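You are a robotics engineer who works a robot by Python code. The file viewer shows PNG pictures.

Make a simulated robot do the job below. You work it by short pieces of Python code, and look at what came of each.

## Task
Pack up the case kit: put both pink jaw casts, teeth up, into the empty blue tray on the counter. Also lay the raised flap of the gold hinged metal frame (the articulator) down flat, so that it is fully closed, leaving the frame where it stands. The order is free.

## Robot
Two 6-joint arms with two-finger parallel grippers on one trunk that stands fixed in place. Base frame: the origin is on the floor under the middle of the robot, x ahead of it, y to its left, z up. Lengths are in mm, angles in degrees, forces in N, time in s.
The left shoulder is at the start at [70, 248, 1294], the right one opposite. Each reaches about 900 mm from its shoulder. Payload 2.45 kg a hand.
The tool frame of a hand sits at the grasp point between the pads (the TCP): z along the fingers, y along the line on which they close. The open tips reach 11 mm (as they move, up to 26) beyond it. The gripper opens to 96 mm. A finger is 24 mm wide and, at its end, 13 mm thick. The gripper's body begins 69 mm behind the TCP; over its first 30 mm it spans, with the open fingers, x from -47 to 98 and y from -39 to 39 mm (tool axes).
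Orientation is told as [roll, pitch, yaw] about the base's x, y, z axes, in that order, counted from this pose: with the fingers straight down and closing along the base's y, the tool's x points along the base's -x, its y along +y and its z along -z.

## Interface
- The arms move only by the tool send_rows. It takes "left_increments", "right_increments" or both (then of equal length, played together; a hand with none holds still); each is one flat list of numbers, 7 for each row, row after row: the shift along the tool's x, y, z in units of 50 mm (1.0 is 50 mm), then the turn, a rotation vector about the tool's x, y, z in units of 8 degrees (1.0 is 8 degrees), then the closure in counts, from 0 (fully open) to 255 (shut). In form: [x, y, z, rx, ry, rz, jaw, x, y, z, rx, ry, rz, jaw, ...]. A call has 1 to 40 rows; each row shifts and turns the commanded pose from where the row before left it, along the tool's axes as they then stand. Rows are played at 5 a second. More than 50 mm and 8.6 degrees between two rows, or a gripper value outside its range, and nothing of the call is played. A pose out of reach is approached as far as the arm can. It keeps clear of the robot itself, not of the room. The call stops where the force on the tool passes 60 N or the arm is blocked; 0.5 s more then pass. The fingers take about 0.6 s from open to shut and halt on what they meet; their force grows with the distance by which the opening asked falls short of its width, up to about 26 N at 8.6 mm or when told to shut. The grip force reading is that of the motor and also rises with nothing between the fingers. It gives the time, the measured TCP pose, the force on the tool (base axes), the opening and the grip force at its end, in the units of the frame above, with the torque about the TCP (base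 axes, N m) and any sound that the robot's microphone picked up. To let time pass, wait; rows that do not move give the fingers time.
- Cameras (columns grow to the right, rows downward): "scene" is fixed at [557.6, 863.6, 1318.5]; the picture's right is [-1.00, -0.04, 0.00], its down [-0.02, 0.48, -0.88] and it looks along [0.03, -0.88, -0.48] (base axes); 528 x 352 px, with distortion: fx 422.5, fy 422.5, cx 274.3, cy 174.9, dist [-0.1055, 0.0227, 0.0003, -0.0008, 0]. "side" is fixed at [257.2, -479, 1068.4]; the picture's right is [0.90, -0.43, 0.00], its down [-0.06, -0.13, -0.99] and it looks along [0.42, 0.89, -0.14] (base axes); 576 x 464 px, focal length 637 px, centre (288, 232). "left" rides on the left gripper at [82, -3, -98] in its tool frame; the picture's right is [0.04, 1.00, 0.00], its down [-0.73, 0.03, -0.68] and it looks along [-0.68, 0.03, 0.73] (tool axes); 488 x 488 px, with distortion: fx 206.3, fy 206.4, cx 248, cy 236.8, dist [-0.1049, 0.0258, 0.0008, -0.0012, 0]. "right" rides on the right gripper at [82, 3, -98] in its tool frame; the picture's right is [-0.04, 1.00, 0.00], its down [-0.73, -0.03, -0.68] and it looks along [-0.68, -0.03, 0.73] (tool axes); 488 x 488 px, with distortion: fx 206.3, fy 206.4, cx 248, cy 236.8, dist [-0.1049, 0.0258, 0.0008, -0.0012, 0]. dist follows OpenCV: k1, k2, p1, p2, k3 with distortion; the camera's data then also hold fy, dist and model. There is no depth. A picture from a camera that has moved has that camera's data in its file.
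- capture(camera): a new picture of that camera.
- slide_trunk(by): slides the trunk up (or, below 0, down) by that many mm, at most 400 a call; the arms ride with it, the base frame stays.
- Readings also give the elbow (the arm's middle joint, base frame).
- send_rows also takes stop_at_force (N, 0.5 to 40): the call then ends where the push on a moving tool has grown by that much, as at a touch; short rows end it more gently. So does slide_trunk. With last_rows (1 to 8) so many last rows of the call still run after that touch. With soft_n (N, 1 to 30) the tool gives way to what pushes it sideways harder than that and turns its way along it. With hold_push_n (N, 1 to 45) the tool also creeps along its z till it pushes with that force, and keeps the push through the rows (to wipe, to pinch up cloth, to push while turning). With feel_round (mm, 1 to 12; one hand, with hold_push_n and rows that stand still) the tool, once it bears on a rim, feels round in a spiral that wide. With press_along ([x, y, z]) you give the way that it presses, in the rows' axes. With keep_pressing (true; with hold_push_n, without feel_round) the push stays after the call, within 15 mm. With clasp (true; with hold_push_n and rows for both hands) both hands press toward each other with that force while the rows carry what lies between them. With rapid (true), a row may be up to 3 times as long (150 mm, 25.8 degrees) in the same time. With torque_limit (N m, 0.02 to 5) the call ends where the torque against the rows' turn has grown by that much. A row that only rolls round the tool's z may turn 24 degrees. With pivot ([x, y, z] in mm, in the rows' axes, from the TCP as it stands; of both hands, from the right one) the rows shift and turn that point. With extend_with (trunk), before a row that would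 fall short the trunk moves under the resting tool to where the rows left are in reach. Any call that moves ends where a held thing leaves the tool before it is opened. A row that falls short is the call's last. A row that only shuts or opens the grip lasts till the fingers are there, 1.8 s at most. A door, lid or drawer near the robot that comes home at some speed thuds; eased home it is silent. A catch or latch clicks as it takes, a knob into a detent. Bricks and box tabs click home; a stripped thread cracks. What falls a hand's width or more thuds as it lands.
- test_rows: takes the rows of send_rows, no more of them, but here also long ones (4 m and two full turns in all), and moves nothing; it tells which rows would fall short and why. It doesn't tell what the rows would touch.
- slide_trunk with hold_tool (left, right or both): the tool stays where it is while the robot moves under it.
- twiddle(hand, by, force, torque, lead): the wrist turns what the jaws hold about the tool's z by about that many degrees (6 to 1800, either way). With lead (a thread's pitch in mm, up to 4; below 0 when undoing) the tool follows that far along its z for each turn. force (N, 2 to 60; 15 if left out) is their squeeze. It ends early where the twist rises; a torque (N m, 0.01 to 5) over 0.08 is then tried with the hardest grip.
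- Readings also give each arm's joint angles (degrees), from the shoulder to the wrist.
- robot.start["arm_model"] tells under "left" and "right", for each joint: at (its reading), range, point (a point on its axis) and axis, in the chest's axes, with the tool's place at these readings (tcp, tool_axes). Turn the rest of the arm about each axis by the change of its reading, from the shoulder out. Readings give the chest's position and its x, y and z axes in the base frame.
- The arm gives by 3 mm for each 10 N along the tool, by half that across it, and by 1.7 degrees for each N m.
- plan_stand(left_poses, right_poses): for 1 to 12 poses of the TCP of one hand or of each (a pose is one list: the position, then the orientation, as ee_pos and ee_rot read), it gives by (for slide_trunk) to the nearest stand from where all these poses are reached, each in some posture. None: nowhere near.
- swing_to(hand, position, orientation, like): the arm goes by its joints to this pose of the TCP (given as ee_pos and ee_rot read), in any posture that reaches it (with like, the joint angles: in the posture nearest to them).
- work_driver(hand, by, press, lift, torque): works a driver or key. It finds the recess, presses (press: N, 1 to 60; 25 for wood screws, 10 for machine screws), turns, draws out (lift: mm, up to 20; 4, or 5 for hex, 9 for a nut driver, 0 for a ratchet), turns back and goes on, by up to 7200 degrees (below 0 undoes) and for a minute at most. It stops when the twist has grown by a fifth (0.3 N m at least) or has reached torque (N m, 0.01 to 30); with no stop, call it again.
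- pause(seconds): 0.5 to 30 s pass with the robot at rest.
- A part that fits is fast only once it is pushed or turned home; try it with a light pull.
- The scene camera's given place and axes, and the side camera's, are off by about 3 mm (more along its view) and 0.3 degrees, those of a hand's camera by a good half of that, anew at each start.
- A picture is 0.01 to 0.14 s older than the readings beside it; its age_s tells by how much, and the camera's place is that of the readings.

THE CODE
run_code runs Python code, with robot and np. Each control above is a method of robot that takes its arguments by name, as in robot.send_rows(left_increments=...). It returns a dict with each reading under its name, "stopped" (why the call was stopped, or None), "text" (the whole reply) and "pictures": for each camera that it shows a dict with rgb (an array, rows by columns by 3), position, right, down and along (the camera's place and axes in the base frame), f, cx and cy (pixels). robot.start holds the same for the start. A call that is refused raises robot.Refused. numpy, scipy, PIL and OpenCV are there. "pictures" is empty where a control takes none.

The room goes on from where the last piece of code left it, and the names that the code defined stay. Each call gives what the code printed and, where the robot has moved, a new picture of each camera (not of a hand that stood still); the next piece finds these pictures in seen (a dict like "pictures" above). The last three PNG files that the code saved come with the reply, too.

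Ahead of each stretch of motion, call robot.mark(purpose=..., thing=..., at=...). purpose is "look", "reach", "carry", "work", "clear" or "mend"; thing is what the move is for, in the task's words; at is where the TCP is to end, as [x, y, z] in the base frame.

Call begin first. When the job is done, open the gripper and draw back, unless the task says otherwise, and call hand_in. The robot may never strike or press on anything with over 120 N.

Request:
begin()

```text
The code runs in /workdir/runs/start0.
time: 0.0
left_ee_pos: [478.1, 363.5, 1081.6]
left_ee_rot: [-0.2, -0.1, 0.0]
left_ft_force: [0.0, 0.1, 0.1]
left_wrist_torque: [-0.01, -0.02, 0.01]
left_finger_gap: 96.0
left_grip_force: 0.1
left_joint angles: [143.0, 25.4, 0.0, 116.2, -41.8, -30.6, 21.6]
left_elbow: [299.0, 410.2, 1548.5]
right_ee_pos: [640.7, -78.3, 1090.7]
right_ee_rot: [-0.2, 0.1, 0.0]
right_ft_force: [-0.3, 0.1, 0.0]
right_wrist_torque: [0.03, 0.0, 0.0]
right_finger_gap: 95.7
right_grip_force: 0.0
right_joint angles: [125.1, -19.9, 0.0, 73.1, 14.5, -51.1, 7.3]
right_elbow: [377.4, -121.0, 1468.6]
trunk travel left (down, up): [-778.0, 62.0]
chest position: [4.7, 1.6, 1292.9]
chest axes: [[1.0, 0.0004, -0.0042], [-0.0004, 1.0, -0.0014], [0.0042, 0.0014, 1.0]]
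at 0 s; pictures: scene, right, left, side
```

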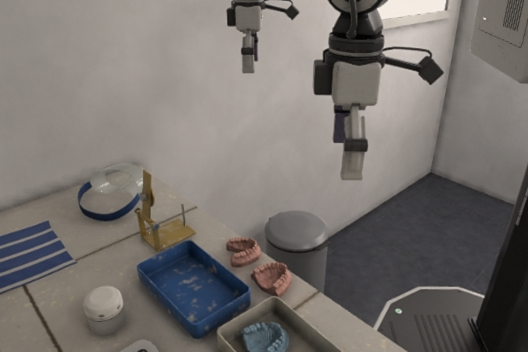

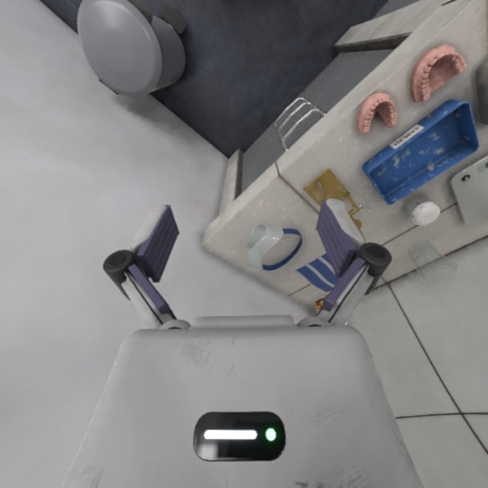

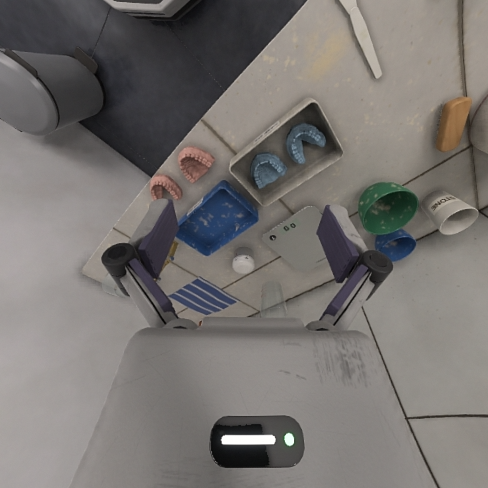

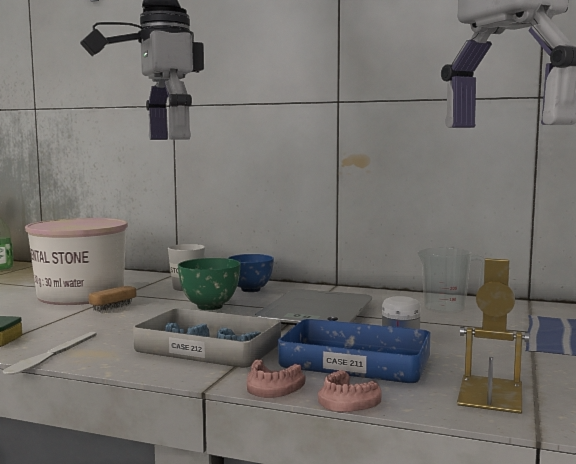

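```python
from PIL import Image
import cv2
P=robot.start['pictures']
for k,v in P.items():
    print(k,{a:(b if a!='rgb' else b.shape) for a,b in v.items()})
def crop(p,box,s,name):
    im=Image.fromarray(np.asarray(p['rgb']).astype('uint8')).crop(box)
    im=im.resize((int(im.width*s),int(im.height*s)),Image.BICUBIC); im.save(name)
crop(P['side'],(230,230,560,440),4,'a.png')
crop(P['scene'],(110,150,330,345),5,'b.png')
crop(P['right'],(280,20,488,250),5,'c.png')
print(robot.start['arm_model'])
```

```text
scene {'position': array([ 557.6,  863.6, 1318.5]), 'right': array([-0.9992, -0.0388,  0.    ]), 'down': array([-0.0186,  0.4789, -0.8777]), 'along': array([ 0.034 , -0.877 , -0.4793]), 'f': 422.5, 'cx': 274.3, 'cy': 174.9, 'fy': 422.5, 'dist': array([-0.1055,  0.0227,  0.0003, -0.0008,  0.    ]), 'model': 'radial', 'age_s': 0.102, 'rgb': (352, 528, 3)}
right {'position': array([ 558.9,  -74.3, 1189.1]), 'right': array([ 0.0395,  0.9992, -0.0023]), 'down': array([ 0.7346, -0.0275,  0.678 ]), 'along': array([ 0.6773, -0.0284, -0.7351]), 'f': 206.3, 'cx': 248.0, 'cy': 236.8, 'fy': 206.4, 'dist': array([-0.1049,  0.0258,  0.0008, -0.0012,  0.    ]), 'model': 'radial', 'age_s': 0.03, 'rgb': (488, 488, 3)}
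left {'position': array([ 396.6,  361.1, 1179.5]), 'right': array([-0.0406,  0.9992, -0.004 ]), 'down': array([0.7352, 0.0326, 0.6771]), 'along': array([ 0.6767,  0.0245, -0.7359]), 'f': 206.3, 'cx': 248.0, 'cy': 236.8, 'fy': 206.4, 'dist': array([-0.1049,  0.0258,  0.0008, -0.0012,  0.    ]), 'model': 'radial', 'age_s': 0.034, 'rgb': (488, 488, 3)}
side {'position': array([ 257.2, -479. , 1068.4]), 'right': array([ 0.9038, -0.4279,  0.    ]), 'down': array([-0.0604, -0.1277, -0.99  ]), 'along': array([ 0.4236,  0.8948, -0.1413]), 'f': 637.4, 'cx': 288.0, 'cy': 232.0, 'age_s': 0.078, 'rgb': (464, 576, 3)}
{'left': {'at': [143.02, 25.36, 0.0, 116.19, -41.8, -30.63, 21.61], 'range': [[-66.0, 170.0], [-23.0, 147.0], [0.0, 0.0], [2.0, 144.0], [-164.0, 164.0], [-115.0, 115.0], [-172.0, 172.0]], 'point': [[64.6, 174.1, 0.8], [64.6, 246.4, 0.9], [125.6, 294.5, 82.6], [292.6, 406.9, 254.7], [366.4, 400.1, 181.3], [468.1, 360.4, 0.1], [468.6, 360.4, -54.9]], 'axis': [[0.0, -1.0, -0.0014], [-0.8013, -0.0009, 0.5983], [0.0, 0.0, 0.0], [-0.2562, 0.9041, -0.3419], [-0.4805, 0.1878, 0.8567], [-0.3681, -0.9298, -0.0027], [-0.0079, 0.0003, 1.0]], 'slides': [False, False, False, False, False, False, False], 'tcp': [469.7, 360.3, -206.5], 'tool_axes': [[-1.0, -0.0001, -0.0079], [-0.0001, 1.0, -0.0003], [0.0079, -0.0003, -1.0]]}, 'right': {'at': [125.11, -19.88, 0.0, 73.12, 14.51, -51.08, 7.27], 'range': [[-66.0, 170.0], [-23.0, 147.0], [0.0, 0.0], [2.0, 144.0], [-164.0, 164.0], [-115.0, 115.0], [-172.0, 172.0]], 'point': [[64.6, -177.8, 0.3], [64.6, -250.1, 0.2], [151.1, -211.9, 61.6], [370.8, -122.6, 179.5], [465.6, -102.6, 141.1], [630.0, -81.5, 9.4], [630.4, -81.4, -45.6]], 'axis': [[0.0, -1.0, -0.0014], [0.5786, 0.0012, -0.8156], [0.0, 0.0, 0.0], [-0.2773, 0.9407, -0.1953], [0.7764, 0.0996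, -0.6223], [0.1266, -0.9919, -0.0008], [0.0073, 0.0018, -1.0]], 'slides': [False, False, False, False, False, False, False], 'tcp': [631.5, -81.2, -197.2], 'tool_axes': [[-1.0, -0.0001, -0.0073], [-0.0001, 1.0, 0.0018], [0.0073, 0.0018, -1.0]]}}
at 0 s; pictures: a.png, b.png, c.png
```

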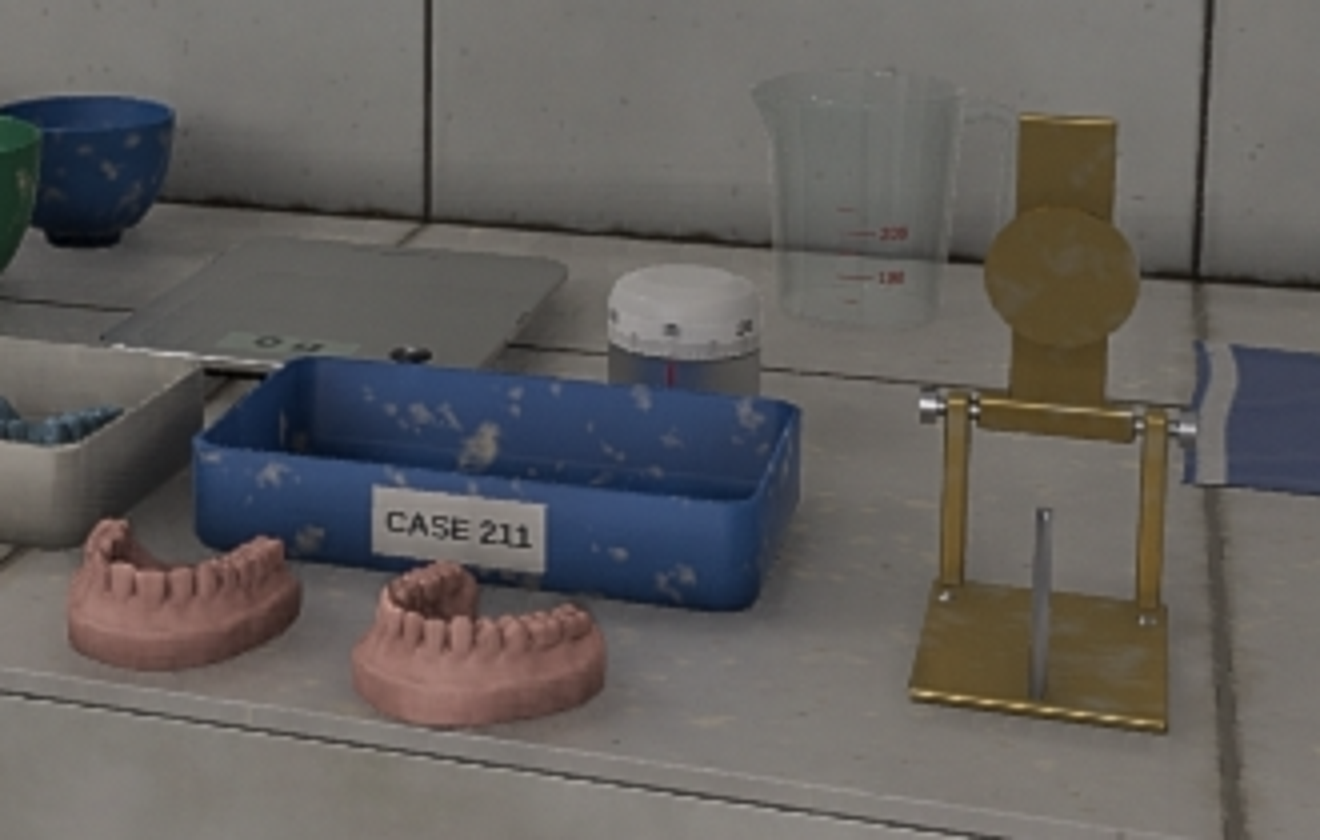

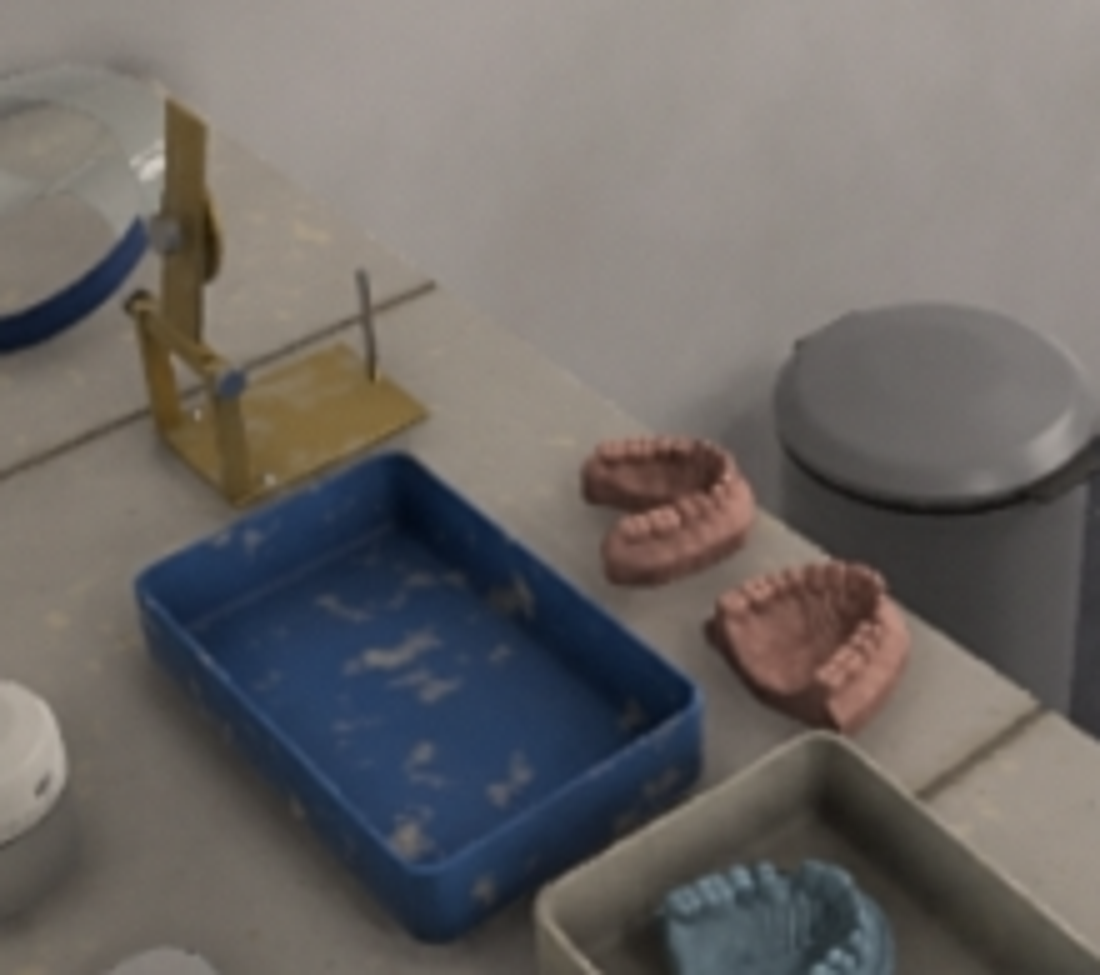

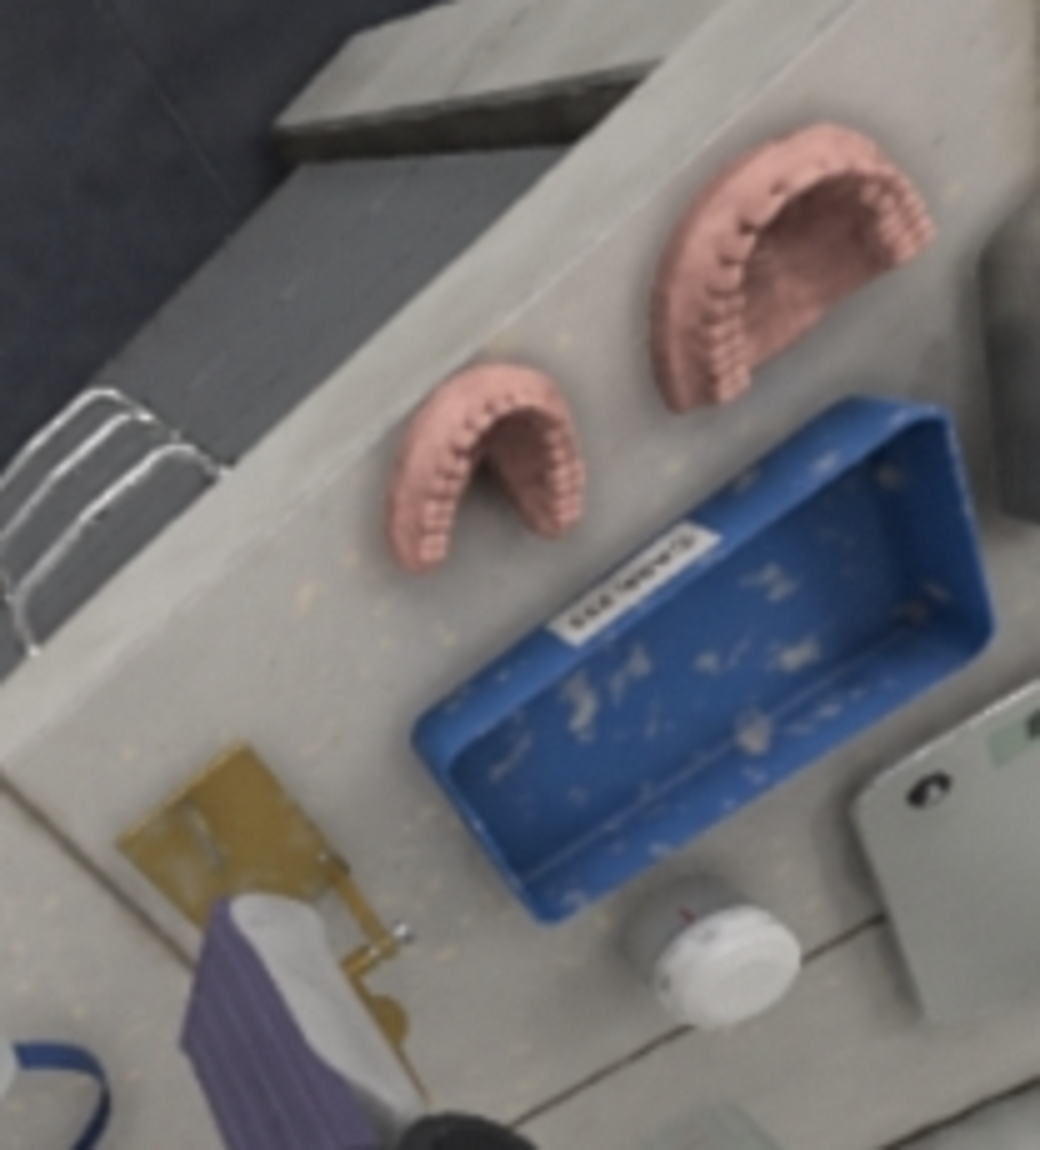

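```python
def Kof(p):
    return np.array([[p['f'],0,p['cx']],[0,p.get('fy',p['f']),p['cy']],[0,0,1.]]), np.array(p.get('dist',np.zeros(5)),float)
def Rof(p): return np.array([p['right'],p['down'],p['along']],float)
def ray(p,u,v):
    K,d=Kof(p)
    n=cv2.undistortPointsIter(np.array([[[u,v]]],float),K,d,None,None,(3,100,1e-9))[0,0]
    r=Rof(p).T@np.array([n[0],n[1],1.]); return np.array(p['position'],float), r/np.linalg.norm(r)
def proj(p,X):
    K,d=Kof(p); X=np.atleast_2d(np.array(X,float))
    c=(X-p['position'])@Rof(p).T
    return cv2.projectPoints(c,np.zeros(3),np.zeros(3),K,d)[0].reshape(-1,2)
def onz(p,u,v,z):
    o,r=ray(p,u,v); return o+r*(z-o[2])/r[2]
def tri(obs):
    A=np.zeros((3,3));b=np.zeros(3)
    for p,u,v in obs:
        o,r=ray(p,u,v);M=np.eye(3)-np.outer(r,r);A+=M;b+=M@o
    X=np.linalg.solve(A,b)
    return X,[np.round(proj(p,X)[0]-[u,v],1) for p,u,v in obs]
np.set_printoptions(precision=1,suppress=True)
S=lambda x,y:(P['side'],230+x/4-.375,230+y/4-.375)
C=lambda x,y:(P['scene'],110+x/5-.4,150+y/5-.4)
R=lambda x,y:(P['right'],280+x/5-.4,20+y/5-.4)
F={'pin top':[S(1044,511),C(362,271)],
'pin bot':[S(1038,697),C(373,380)],
'base FL':[S(910,688),C(428,410),R(242,744)],
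'base FR':[S(1166,720),C(343,345),R(119,845)],
'hingeL':[S(921,405),C(232,384),R(406,932)],
'hingeR':[S(1196,430),C(133,303)],
'flapTL':[S(1020,116),C(205,124)],
'flapTR':[S(1116,120),C(168,97)],
'trayFL':[S(197,440),C(700,695),R(942,412)],
'trayFR':[S(750,500),C(395,452),R(447,755)],
'trayBR':[S(798,402),C(138,585),R(545,920)],
'trayBL':[S(305,357),C(425,872),R(993,640)],
}
for k,o in F.items(): print(k,*tri(o))
crop(P['left'],(130,120,300,290),6,'a.png')
```

```text
pin top [792.7  81.8 812.4] [array([ 0.8, -0.8]), array([0.4, 0.5])]
pin bot [794.   82.  753.3] [array([ 0.8, -0.7]), array([0.4, 0.4])]
base FL [762.  100.6 752. ] [array([1.6, 1.6]), array([1.6, 0.1]), array([1.1, 1.3])]
base FR [813.7  50.3 751.6] [array([0.6, 1.9]), array([ 1.3, -0. ]), array([0.8, 1.4])]
hingeL [823.6 171.4 813.9] [array([1.7, 1.2]), array([1.7, 0.5]), array([1.2, 1.2])]
hingeR [887.  114.8 814.8] [array([ 0.3, -0.3]), array([0.2, 0.2])]
flapTL [831.5 141.9 919.3] [array([ 0.3, -0.4]), array([0.2, 0.4])]
flapTR [852.8 121.7 920. ] [array([ 0.5, -0.7]), array([0.3, 0.5])]
trayFL [619.9 313.8 788.9] [array([1. , 0.8]), array([1.4, 0.1]), array([0.7, 0.9])]
trayFR [755.3 177.7 787.3] [array([-0.5,  2.3]), array([2.5, 0.1]), array([0.5, 3.2])]
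trayBR [839.9 260.8 785.3] [array([0., 3.]), array([ 1.5, -0.5]), array([1.3, 1.9])]
trayBL [701.9 395.8 786.9] [array([-0.5,  1.5]), array([ 1.5, -0.3]), array([0.2, 1.9])]
at 0 s; pictures: a.png
```

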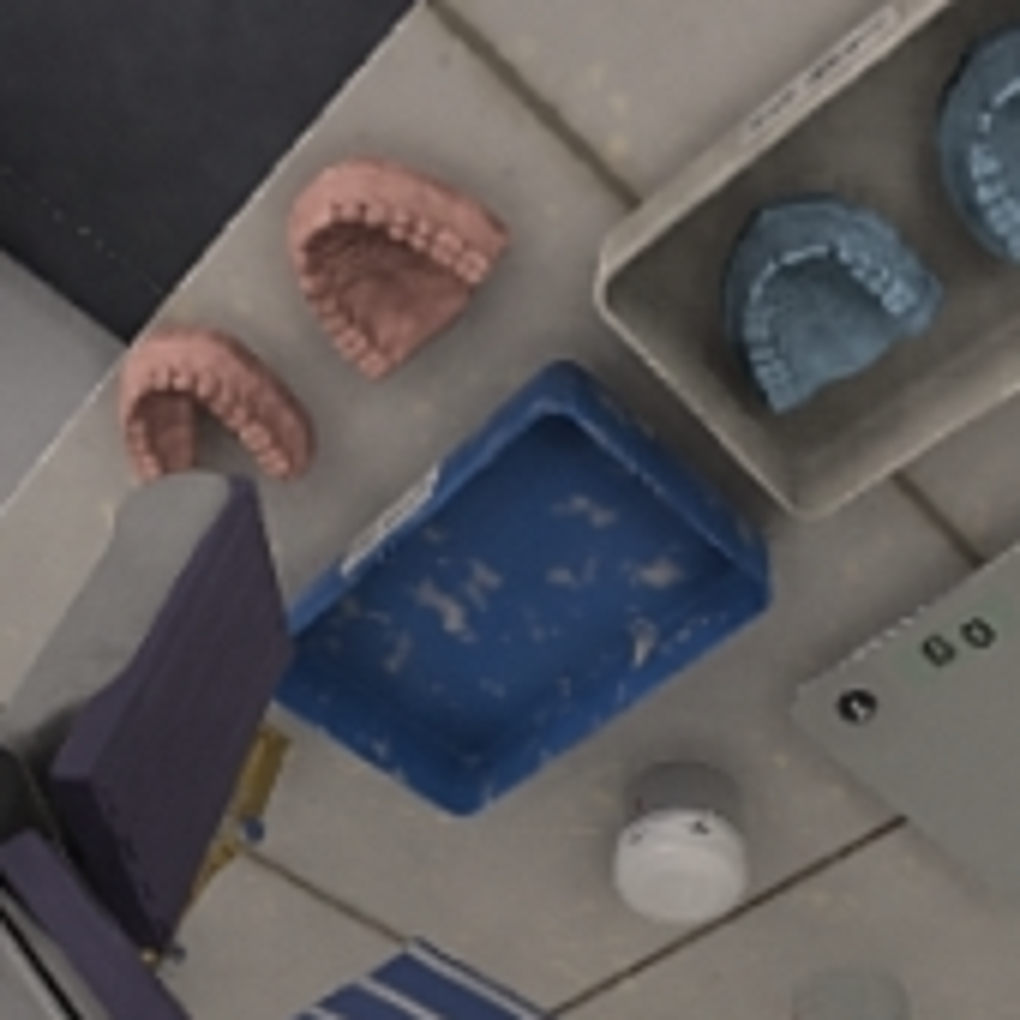

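```python
from PIL import ImageDraw
def top(p,z,x0,x1,y0,y1,s=3,step=20):
    # picture: up=+x, left=+y
    xs=np.arange(x1,x0,-1/s); ys=np.arange(y1,y0,-1/s)
    X,Y=np.meshgrid(xs,ys,indexing='ij')
    uv=proj(p,np.c_[X.ravel(),Y.ravel(),np.full(X.size,z)]).reshape(*X.shape,2).astype('float32')
    im=Image.fromarray(cv2.remap(np.asarray(p['rgb']).astype('uint8'),uv[...,0],uv[...,1],cv2.INTER_CUBIC))
    d=ImageDraw.Draw(im,'RGBA')
    for x in range(int(np.ceil(x0/step)*step),int(x1),step):
        d.line([(0,(x1-x)*s),(im.width,(x1-x)*s)],fill=(255,255,0,70)); d.text((0,(x1-x)*s),str(x),fill=(255,255,0,255))
    for y in range(int(np.ceil(y0/step)*step),int(y1),step):
        d.line([((y1-y)*s,0),((y1-y)*s,im.height)],fill=(255,255,0,70)); d.text(((y1-y)*s,0),str(y),fill=(255,255,0,255))
    return im
def hcat(ims,name):
    o=Image.new('RGB',(sum(i.width for i in ims),max(i.height for i in ims)));x=0
    for i in ims:o.paste(i,(x,0));x+=i.width
    o.save(name)
hcat([top(P[k],752,520,740,120,330) for k in('scene','right','left')],'a.png')
hcat([top(P[k],780,520,740,120,330) for k in('scene','right','left')],'b.png')
hcat([top(P[k],787,580,880,140,440,2) for k in('scene','right','left')],'c.png')
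L=lambda x,y:(P['left'],130+x/6-.42,120+y/6-.42)
F2={'A molar left':[S(112,522),C(830,672),R(925,232),L(480,272)],
'A molar right':[S(268,541),C(728,603),R(732,392),L(372,365)],
'A front':[S(135,568),C(850,565),R(770,215),L(320,222)],
'B molar left':[S(447,565),C(628,525),R(570,515),L(275,465)],
'B molar right':[S(575,607),C(603,448),R(432,553)],
'B front':[S(420,615),C(720,450),R(497,410),L(150,385)],
'A base left':[C(840,728),L(508,238)],
'A base right':[C(708,632),R(675,410),S(300,610)],
'spot1':[C(515,780),R(772,583),L(590,512)],
'spot2':[C(405,838),R(797,655),L(662,573)],
}
for k,o in F2.items(): print(k,*tri(o))
```

```text
A molar left [574.  285.9 774.1] [array([-0. ,  1.2]), array([2. , 0.6]), array([0.5, 2.4]), array([-0.9,  0.5])]
A molar right [614.  246.1 773. ] [array([0.6, 2.2]), array([ 2.2, -0.2]), array([0.7, 0.2]), array([0.4, 1.8])]
A front [563.5 232.2 776.2] [array([2.9, 2.4]), array([4.3, 1.9]), array([ 3.3, -1.1]), array([-1.3,  3.7])]
B molar left [657.  202.2 773. ] [array([0.9, 2. ]), array([2.4, 0.1]), array([0.6, 0.9]), array([0.3, 1.4])]
B molar right [673.9 152.4 773.7] [array([1.3, 2. ]), array([ 2.1, -0.1]), array([1.1, 2.1])]
B front [622.4 159.7 776.8] [array([0.5, 2.4]), array([2.7, 1.1]), array([1.3, 1.6]), array([-1. ,  1.9])]
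A base left [571.4 293.9 753.5] [array([1.2, 0.8]), array([-0.5,  1.1])]
A base right [624.1 241.5 752.2] [array([1.4, 0.4]), array([-0.1,  1. ]), array([ 0.9, -0.1])]
spot1 [688.3 319.9 748.2] [array([1.1, 0.8]), array([0. , 0.7]), array([-0.4,  0.3])]
spot2 [720.5 350.1 747.6] [array([2.2, 1.5]), array([-0.2,  1.2]), array([-0.5,  0.7])]
at 0 s; pictures: a.png, b.png, c.png
```

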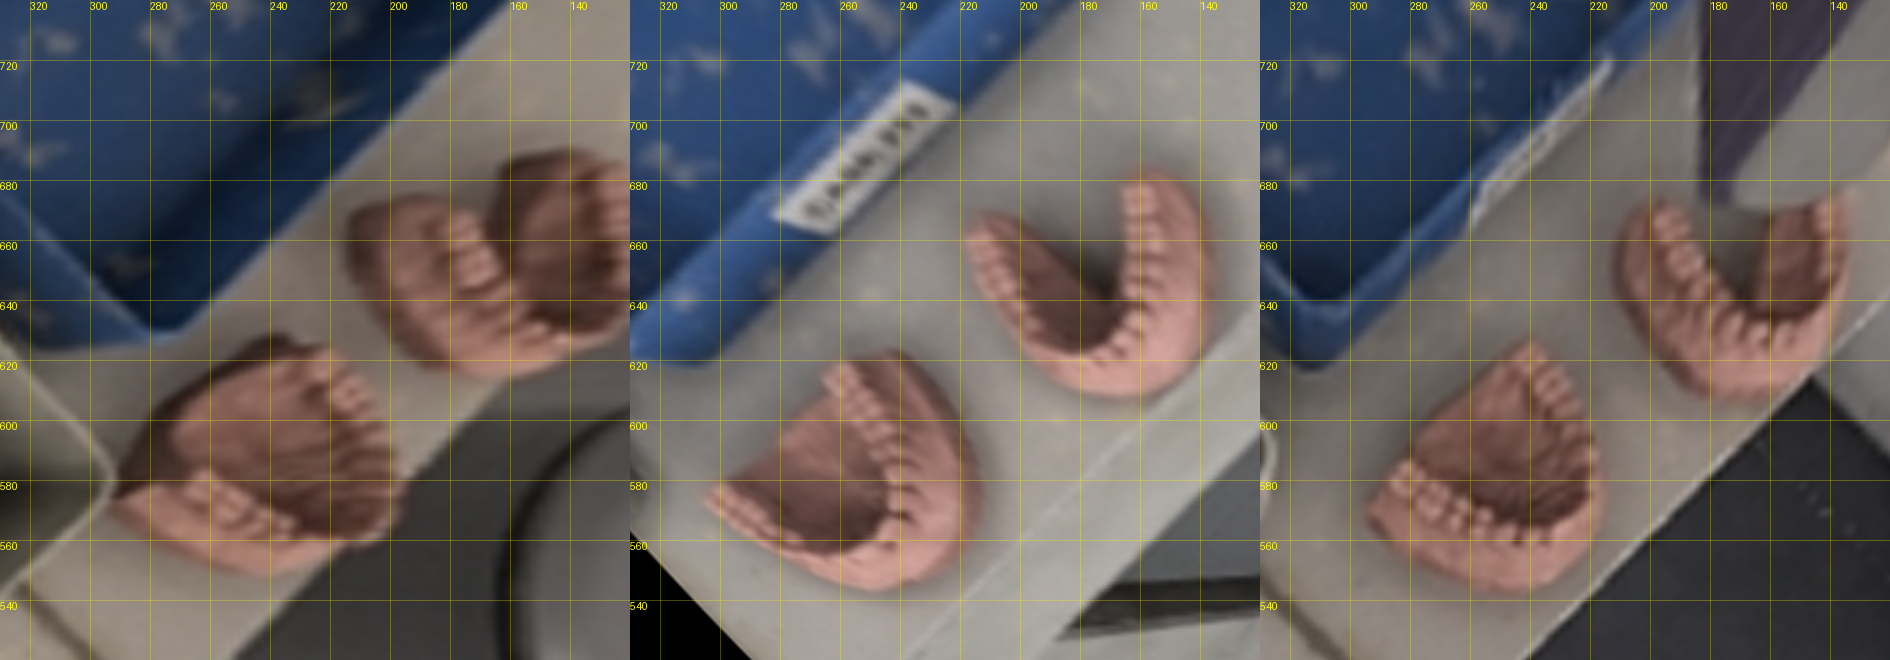

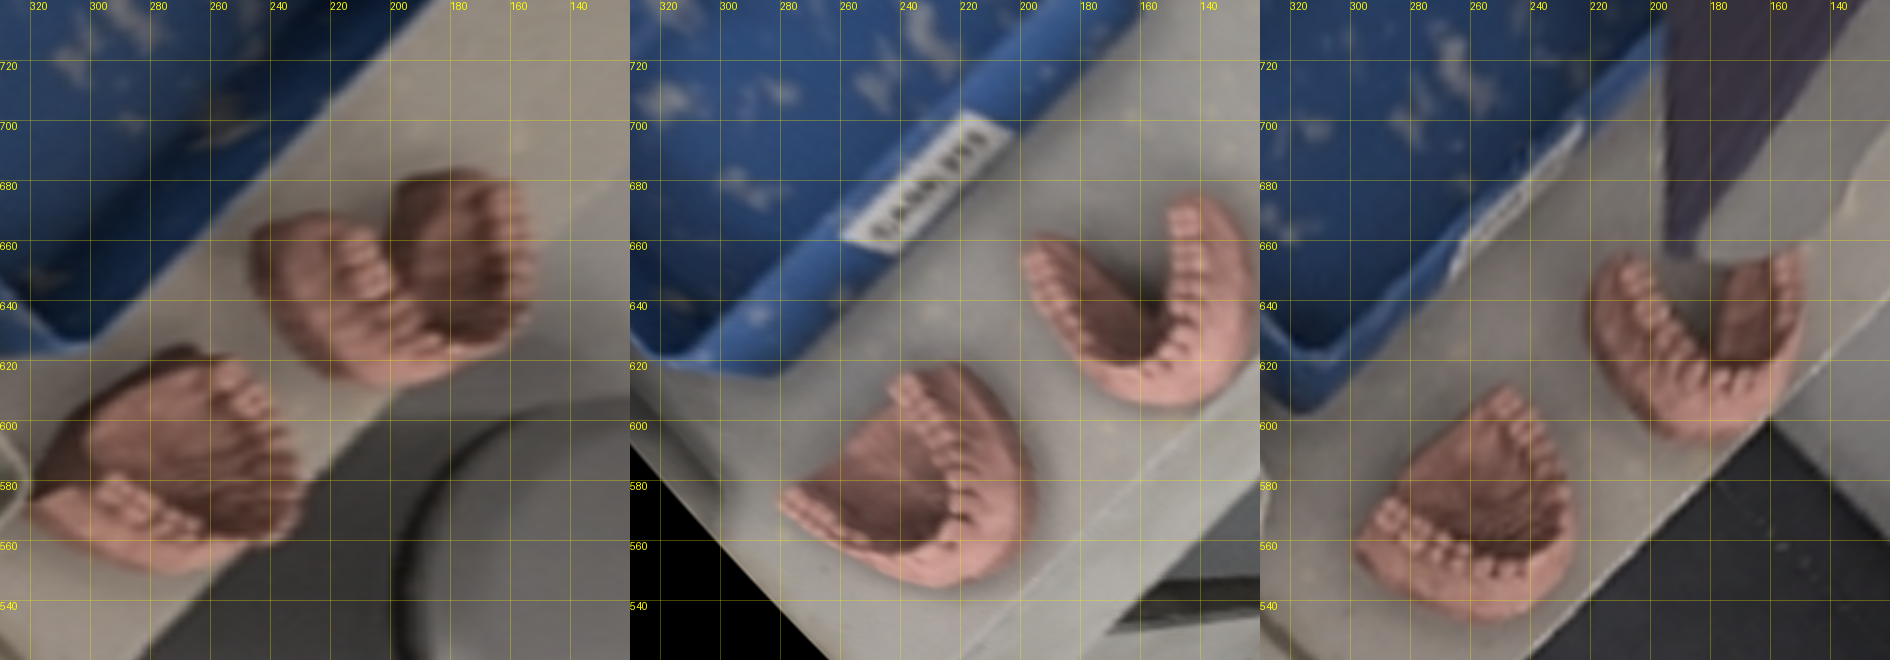

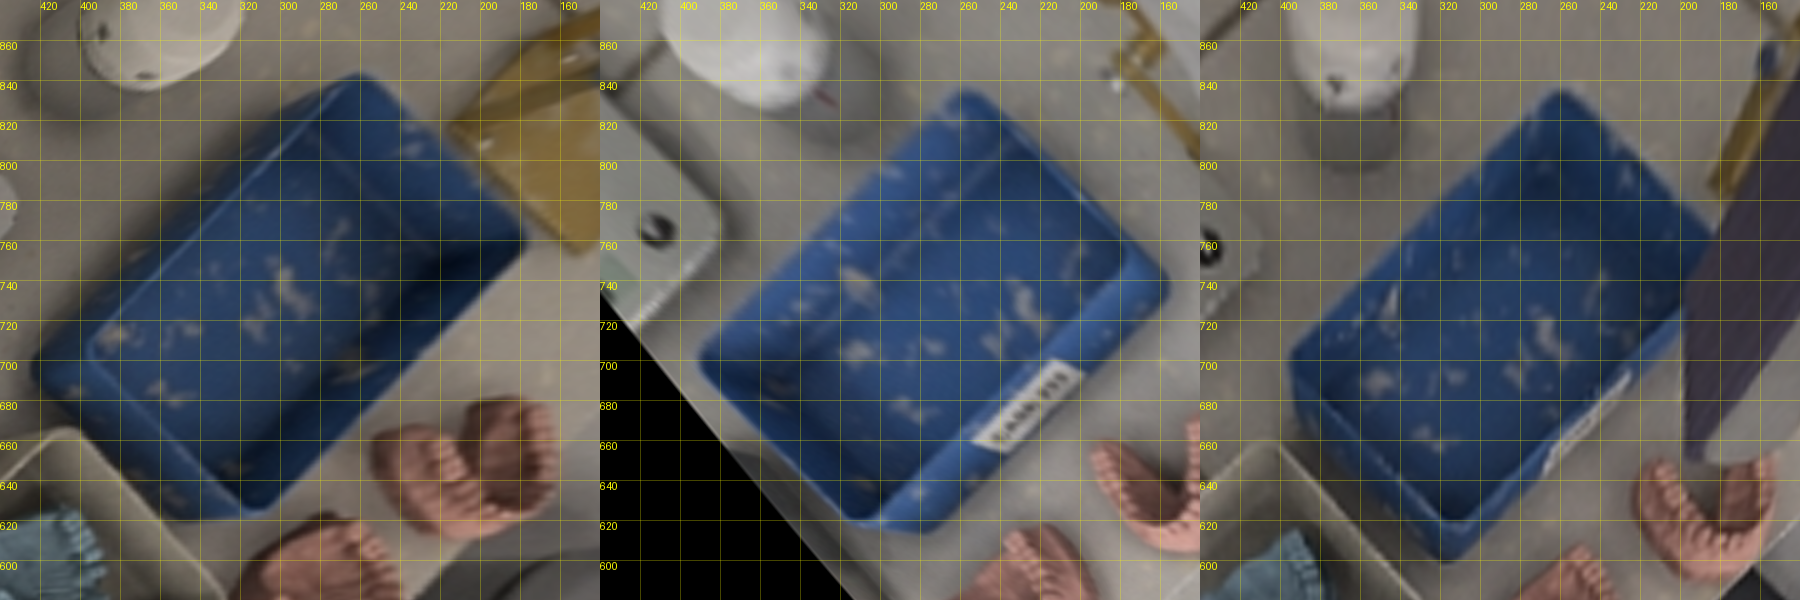

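```python
from scipy.spatial.transform import Rotation as Rot, Slerp
R0=np.diag([-1.,1,-1])
def rpy2R(r): return Rot.from_euler('xyz',r,degrees=True).as_matrix()@R0
def R2rpy(M): return Rot.from_matrix(M@R0.T).as_euler('xyz',degrees=True)
print(rpy2R([0,-20,45]).round(2)*100)
crop(P['side'],(420,0,576,140),6,'a.png')
crop(P['side'],(70,0,226,150),6,'b.png')
for name,poses in {
 'A':[[584,252,771,0,0,-45],[694,320,774,0,0,-45],[694,320,840,0,0,-45]],
 'B0':[[655,175,770,0,0,19],[765,258,772,0,0,0]],
 'B15':[[655,175,770,0,-15,19],[765,258,772,0,-15,0],[765,258,840,0,-15,0]],
 'B15_45':[[655,175,770,0,-15,19],[760,268,772,0,-15,45],[760,268,840,0,-15,45]],
 'F35_0':[[855,145,925,0,-35,0],[790,82,835,0,-35,0]],
 'F45_20':[[855,145,925,0,-45,20],[790,82,835,0,-35,20]],
 'F45_45':[[850,140,925,0,-45,45],[790,82,835,0,-35,45]],
 'F55_45':[[850,140,925,0,-55,45],[790,82,835,0,-35,45]],
}.items():
    r=robot.plan_stand(left_poses=poses); print(name,r['text'])
```

```text
[[-66. -71.  24.]
 [-66.  71.  24.]
 [-34.  -0. -94.]]
A by: -200.0
B0 by: None
B15 by: -300.0
B15_45 by: -300.0
F35_0 by: None
F45_20 by: None
F45_45 by: None
F55_45 by: None
at 0 s; pictures: scene, side, a.png, b.png
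```

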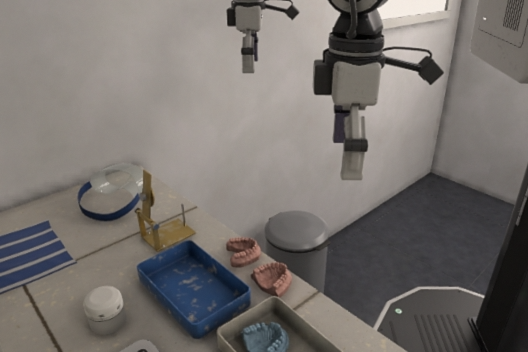

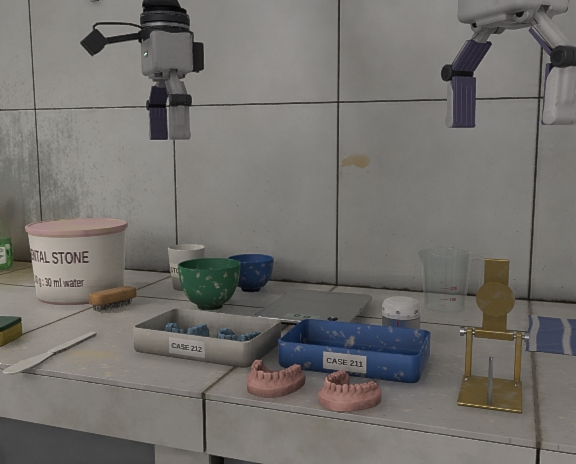

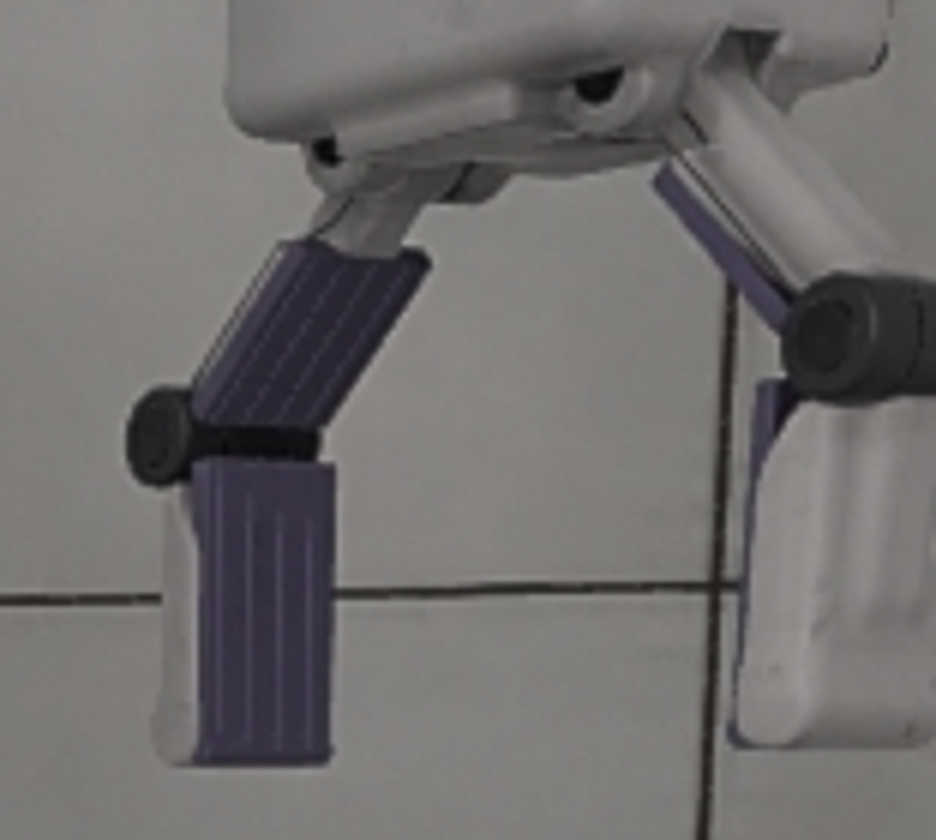

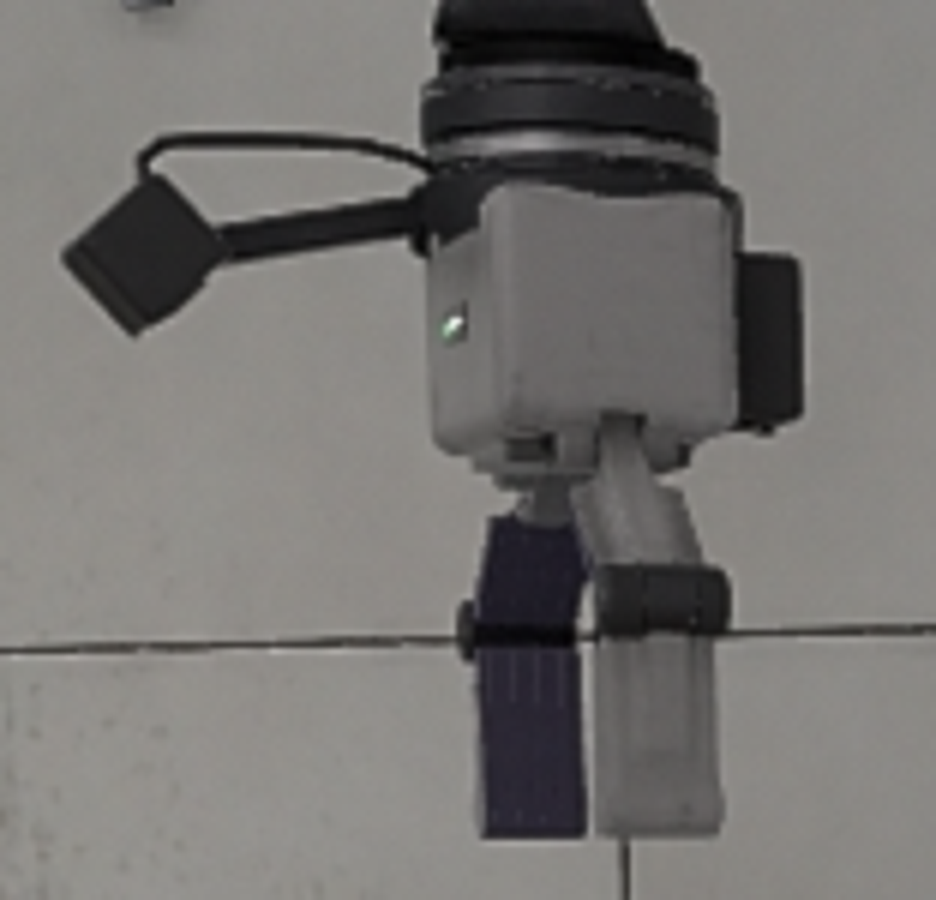

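```python
from scipy.optimize import least_squares
AM=robot.start['arm_model']
print([k for k in robot.start])
CH=np.array([4.7,1.6,1292.9]); CA=np.array([[1.0,0.0004,-0.0042],[-0.0004,1.0,-0.0014],[0.0042,0.0014,1.0]]).T
def fk(h,q,dz=0):
    m=AM[h]; Rm=np.eye(3); t=np.zeros(3); pts=[]
    for i in range(7):
        p=np.array(m['point'][i]); a=np.array(m['axis'][i])
        pts.append(Rm@p+t)
        if np.linalg.norm(a)<.5: continue
        Ri=Rot.from_rotvec(a/np.linalg.norm(a)*np.radians(q[i]-m['at'][i])).as_matrix()
        t=t+Rm@(p-Ri@p); Rm=Rm@Ri
    c=CH+[0,0,dz]
    return CA@(Rm@np.array(m['tcp'])+t)+c, CA@Rm@np.array(m['tool_axes']).T, np.array(pts)@CA.T+c
def ik(h,pos,M,dz=0,q0=None):
    m=AM[h]; idx=[0,1,3,4,5,6]; rg=np.array(m['range'])[idx]
    q0=np.array(m['at'] if q0 is None else q0,float)
    def f(x):
        q=np.zeros(7);q[idx]=x; p,Rm,_=fk(h,q,dz)
        return np.r_[p-pos,300*Rot.from_matrix(Rm@M.T).as_rotvec()]
    s=least_squares(f,np.clip(q0[idx],rg[:,0]+.01,rg[:,1]-.01),bounds=(rg[:,0],rg[:,1]))
    q=np.zeros(7);q[idx]=s.x
    return q,np.linalg.norm(s.fun)
for e in (2,10,20,30,45):
    q=np.array(AM['left']['at']);q[3]=e;_,_,pts=fk('left',q);print(e,np.linalg.norm(pts[5]-pts[1]))
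for dz in (-250,-300):
  for ps in [[584,252,771,0,0,-45],[694,320,774,0,0,-45],[655,175,770,0,-15,19],[760,268,772,0,-15,45],[760,268,772,0,-15,0],
           [845,135,925,0,-35,0],[845,135,925,0,-45,0],[845,135,925,0,-45,20],[845,135,925,0,-55,20],[845,135,925,0,-55,45],[845,135,925,0,-65,45],[790,82,835,0,-35,0],[790,82,835,0,-45,20],[790,82,835,0,-45,45]]:
    q,e=ik('left',np.array(ps[:3]),rpy2R(ps[3:]),dz);print(dz,ps,q,round(e,1),fk('left',q,dz)[2][3])
```

```text
['stopped', 'text', 'time', 'left_ee_pos', 'left_ee_rot', 'left_ft_force', 'left_wrist_torque', 'left_finger_gap', 'left_grip_force', 'left_joint angles', 'left_elbow', 'right_ee_pos', 'right_ee_rot', 'right_ft_force', 'right_wrist_torque', 'right_finger_gap', 'right_grip_force', 'right_joint angles', 'right_elbow', 'trunk travel left (down, up)', 'chest position', 'chest axes', 'pictures', 'arm_model']
2 687.9097001669423
10 689.7451252793389
20 687.3555593623037
30 679.7810354566348
45 658.8379999653127
-250 [584, 252, 771, 0, 0, -45] [124.2   0.5   0.   93.2  -0.6 -30.9 -45. ] 0.0 [ 397.5  251.6 1228.6]
-250 [694, 320, 774, 0, 0, -45] [110.5   7.3   0.   57.8  -3.2 -52.6 -49.9] 0.0 [ 429.1  295.5 1144.9]
-250 [655, 175, 770, 0, -15, 19] [121.  -12.1   0.   85.6  -3.3 -21.8  33.1] 0.0 [ 400.   169.  1205.9]
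-250 [760, 268, 772, 0, -15, 45] [104.5  -1.7   0.   46.  -13.9 -49.   54.9] 0.0 [ 440.6  237.1 1107.4]
-250 [760, 268, 772, 0, -15, 0] [107.8   1.9   0.   53.6  -0.1 -39.2  -1.8] 0.0 [ 436.2  260.8 1128.6]
-250 [845, 135, 925, 0, -35, 0] [112.3 -10.2   0.   38.8  -3.6 -38.7  12.8] 0.0 [ 423.2  181.4 1154.5]
-250 [845, 135, 925, 0, -45, 0] [117.4 -11.2   0.   54.2 -10.4 -18.8  20.6] 0.0 [ 410.7  175.1 1185.5]
-250 [845, 135, 925, 0, -45, 20] [113.4 -15.3   0.   44.6 -34.2 -34.7  58.8] 0.0 [ 414.3  149.1 1158.4]
-250 [845, 135, 925, 0, -55, 20] [115.6 -17.1   0.   54.3 118.4  26.9 -92.9] 0.0 [ 406.6  137.7 1170.2]
-250 [845, 135, 925, 0, -55, 45] [ 95.  -19.6   0.   10.4 -52.4 -65.2  79.5] 5.3 [ 424.7  122.3 1043.2]
-250 [845, 135, 925, 0, -65, 45] [ 94.5 -21.    0.   14.9 -65.6 -63.5  89.8] 0.0 [ 421.3  113.3 1039.8]
-250 [790, 82, 835, 0, -35, 0] [114.6 -17.4   0.   60.3  -9.1 -20.   25.6] 0.0 [ 408.3  135.9 1164.2]
-250 [790, 82, 835, 0, -45, 20] [113.2 -22.9   0.   60.5 126.9  26.1 -92.4] 0.0 [ 399.7  101.9 1150.9]
-250 [790, 82, 835, 0, -45, 45] [ 97.4 -23.    0.   26.2 -44.4 -60.4  87.6] 12.4 [ 416.2  101.3 1056.9]
-300 [584, 252, 771, 0, 0, -45] [130.1   0.6   0.   94.2  -0.6 -35.9 -44.9] 0.0 [ 376.6  251.7 1211.6]
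-300 [694, 320, 774, 0, 0, -45] [115.7   7.3   0.   59.   -3.8 -56.5 -49.5] 0.0 [ 418.6  296.  1126.6]
-300 [655, 175, 770, 0, -15, 19] [126.9 -12.3   0.   86.8  -0.  -26.3  29.8] 0.0 [ 381.5  167.7 1188.6]
-300 [760, 268, 772, 0, -15, 45] [109.8  -1.7   0.   47.9 -13.  -52.2  53.8] 0.0 [ 433.2  236.9 1090.9]
-300 [760, 268, 772, 0, -15, 0] [113.    2.    0.   55.3  -0.4 -42.7  -1.7] 0.0 [ 427.   260.9 1111.5]
-300 [845, 135, 925, 0, -35, 0] [114.6 -10.    0.   34.6  -2.5 -45.2  11.6] 0.0 [ 418.5  182.6 1119.2]
-300 [845, 135, 925, 0, -45, 0] [121.1 -11.1   0.   52.3  -6.4 -24.1  16.6] 0.0 [ 401.1  176.  1157. ]
-300 [845, 135, 925, 0, -45, 20] [116.7 -15.1   0.   42.2 -28.9 -39.1  52.8] 0.0 [ 407.3  150.3 1128.5]
-300 [845, 135, 925, 0, -55, 20] [119.8 -17.    0.   53.5 -52.2 -28.7  77.1] 0.0 [ 396.5  138.4 1144.9]
-300 [845, 135, 925, 0, -55, 45] [ 99.4 -19.5   0.   10.4 -49.6 -67.4  75.9] 6.8 [ 423.8  122.6 1020.1]
-300 [845, 135, 925, 0, -65, 45] [ 99.7 -21.1   0.   16.5 -62.3 -64.6  86.3] 0.0 [ 420.1  113.  1021.7]
-300 [790, 82, 835, 0, -35, 0] [119.6 -17.4   0.   60.7  -4.  -24.1  21. ] 0.0 [ 396.4  135.5 1143. ]
-300 [790, 82, 835, 0, -45, 20] [118.6 -23.    0.   61.6 -43.7 -27.3  78.3] 0.9 [ 387.7  101.2 1131.6]
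-300 [790, 82, 835, 0, -45, 45] [103.1 -23.    0.   28.3 -40.6 -62.   84.2] 14.3 [ 413.2  101.3 1041.2]
at 0 s; pictures: none, as the robot has not moved
```

```python
for ps in [[845,135,925,0,-35,0],[845,135,925,0,-45,0],[845,135,925,0,-45,20],[845,135,925,0,-45,-15],[790,82,835,0,-35,0],[790,82,835,0,-35,-20],[790,82,835,0,-30,-40],[790,82,835,0,-35,20]]:
    a=robot.plan_stand(left_poses=[ps])['text']
    b=robot.plan_stand(left_poses=[ps],right_poses=[[640.7,-78.3,1090.7,0,0,0]])['text']
    c=robot.plan_stand(left_poses=[ps],right_poses=[[560,-330,1090.7,0,0,0]])['text']
    print(ps,a,b,c)
def rows_between(p0,M0,p1,M1,jaw):
    return list(M0.T@(np.array(p1)-p0)/50)+list(np.degrees(Rot.from_matrix(M0.T@M1).as_rotvec())/8)+[jaw]
p0=np.array(robot.start['left_ee_pos']);M0=rpy2R(robot.start['left_ee_rot'])
print(robot.test_rows(left_increments=rows_between(p0,M0,[845,135,925],rpy2R([0,-45,0]),0))['text'])
print(robot.test_rows(left_increments=rows_between(p0,M0,[790,82,835],rpy2R([0,-35,0]),0))['text'])
for ps in [[845,135,925,0,-35,0],[855,145,940,0,-45,0],[845,135,925,0,-45,20],[790,82,835,0,-35,0],[790,82,835,0,-35,20],[790,82,835,0,-35,-20]]:
    print(ps,robot.test_rows(left_increments=rows_between(p0,M0,np.array(ps[:3])+[0,0,280],rpy2R(ps[3:]),0))['text'])
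```

```text
[845, 135, 925, 0, -35, 0] by: None by: None by: None
[845, 135, 925, 0, -45, 0] by: -200.0 by: None by: -200.0
[845, 135, 925, 0, -45, 20] by: None by: None by: None
[845, 135, 925, 0, -45, -15] by: -200.0 by: None by: -200.0
[790, 82, 835, 0, -35, 0] by: -300.0 by: None by: -200.0
[790, 82, 835, 0, -35, -20] by: -300.0 by: None by: -200.0
[790, 82, 835, 0, -30, -40] by: -200.0 by: None by: -200.0
[790, 82, 835, 0, -35, 20] by: -300.0 by: None by: -200.0
every row is in reach
every row is in reach
[845, 135, 925, 0, -35, 0] every row is in reach
[855, 145, 940, 0, -45, 0] every row is in reach
[845, 135, 925, 0, -45, 20] every row is in reach
[790, 82, 835, 0, -35, 0] every row is in reach
[790, 82, 835, 0, -35, 20] every row is in reach
[790, 82, 835, 0, -35, -20] every row is in reach
at 0 s; pictures: scene, side
```

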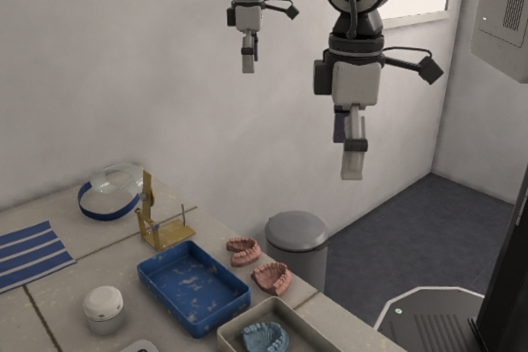

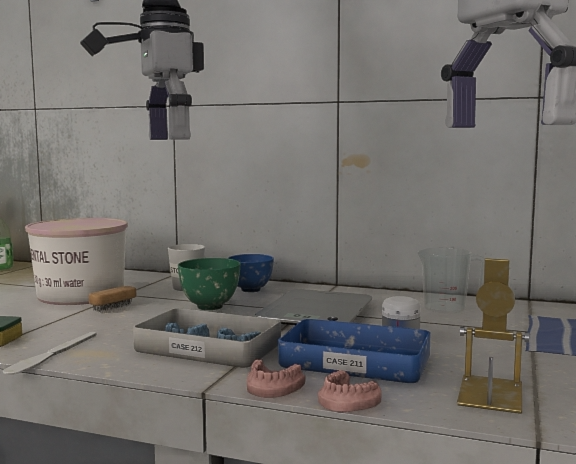

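```python
last=robot.start
def cur(): return np.array(last['left_ee_pos'],float),rpy2R(last['left_ee_rot'])
def cnt(g): return float(np.clip(round(255*(1-g/96)),0,255))
def torows(poses,jaws,start=None):
    p,M=start or cur(); out=[]
    for (p1,M1),j in zip(poses,jaws):
        out+=rows_between(p,M,p1,M1,j); p,M=np.array(p1,float),M1
    return [float(x) for x in out]
def line(p1,r1,n,start=None):
    p,M=start or cur(); sl=Slerp([0,1],Rot.from_matrix([M,rpy2R(r1)]))
    v=np.sin(np.pi*(np.arange(n)+.5)/n)**.6; s=np.clip(np.cumsum(v)/v.sum(),0,1)
    return [(p+(np.array(p1)-p)*t,sl(t).as_matrix()) for t in s]
def show(r):
    print({k:r[k] for k in r if k in('stopped','time','left_ee_pos','left_ee_rot','left_ft_force','left_wrist_torque','left_finger_gap','left_grip_force','left_joint angles','right_ee_pos','chest position')})
    print([l for l in r['text'].split('\n') if not l.startswith(('left_','right_','chest','trunk','time'))])
def send(poses,jaws,**kw):
    global last
    if np.isscalar(jaws): jaws=[jaws]*len(poses)
    rows=torows(poses,jaws)
    t=robot.test_rows(left_increments=rows)['text']
    if 'every row is in reach' not in t: raise Exception(t)
    last=robot.send_rows(left_increments=rows,**kw); show(last); return last
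robot.mark(purpose='reach',thing='pink jaw cast (upper)',at=[578,247,772])
send(line([578,247,1081],[0,0,-45],8),cnt(82))
P1=last['pictures']
last=robot.slide_trunk(by=-230); show(last)
```

```text
{'stopped': None, 'time': 2.6, 'left_ee_pos': [576.5, 247.8, 1082.6], 'left_ee_rot': [-0.3, -0.2, -44.7], 'left_ft_force': [-0.3, -0.8, 0.6], 'left_wrist_torque': [0.0, -0.04, 0.02], 'left_finger_gap': 82.2, 'left_grip_force': 0.1, 'left_joint angles': [133.1, -0.2, 0.0, 97.8, 0.5, -35.2, -45.0], 'right_ee_pos': [642.1, -77.8, 1091.1], 'chest position': [7.0, 0.8, 1293.1]}
["left joints allow a turn about the tool's z of: [120.0, -210.0]"]
{'stopped': None, 'time': 6.0, 'left_ee_pos': [576.0, 247.3, 852.9], 'left_ee_rot': [-0.3, -0.2, -44.7], 'left_ft_force': [-1.0, 0.4, -0.5], 'left_wrist_torque': [0.03, 0.02, 0.02], 'left_finger_gap': 82.2, 'left_grip_force': 0.1, 'left_joint angles': [133.1, -0.1, 0.0, 97.6, 0.4, -35.4, -44.9], 'right_ee_pos': [640.4, -76.7, 861.0], 'chest position': [5.1, 1.2, 1062.3]}
[]
at 6 s; pictures: scene, right, left, side
```

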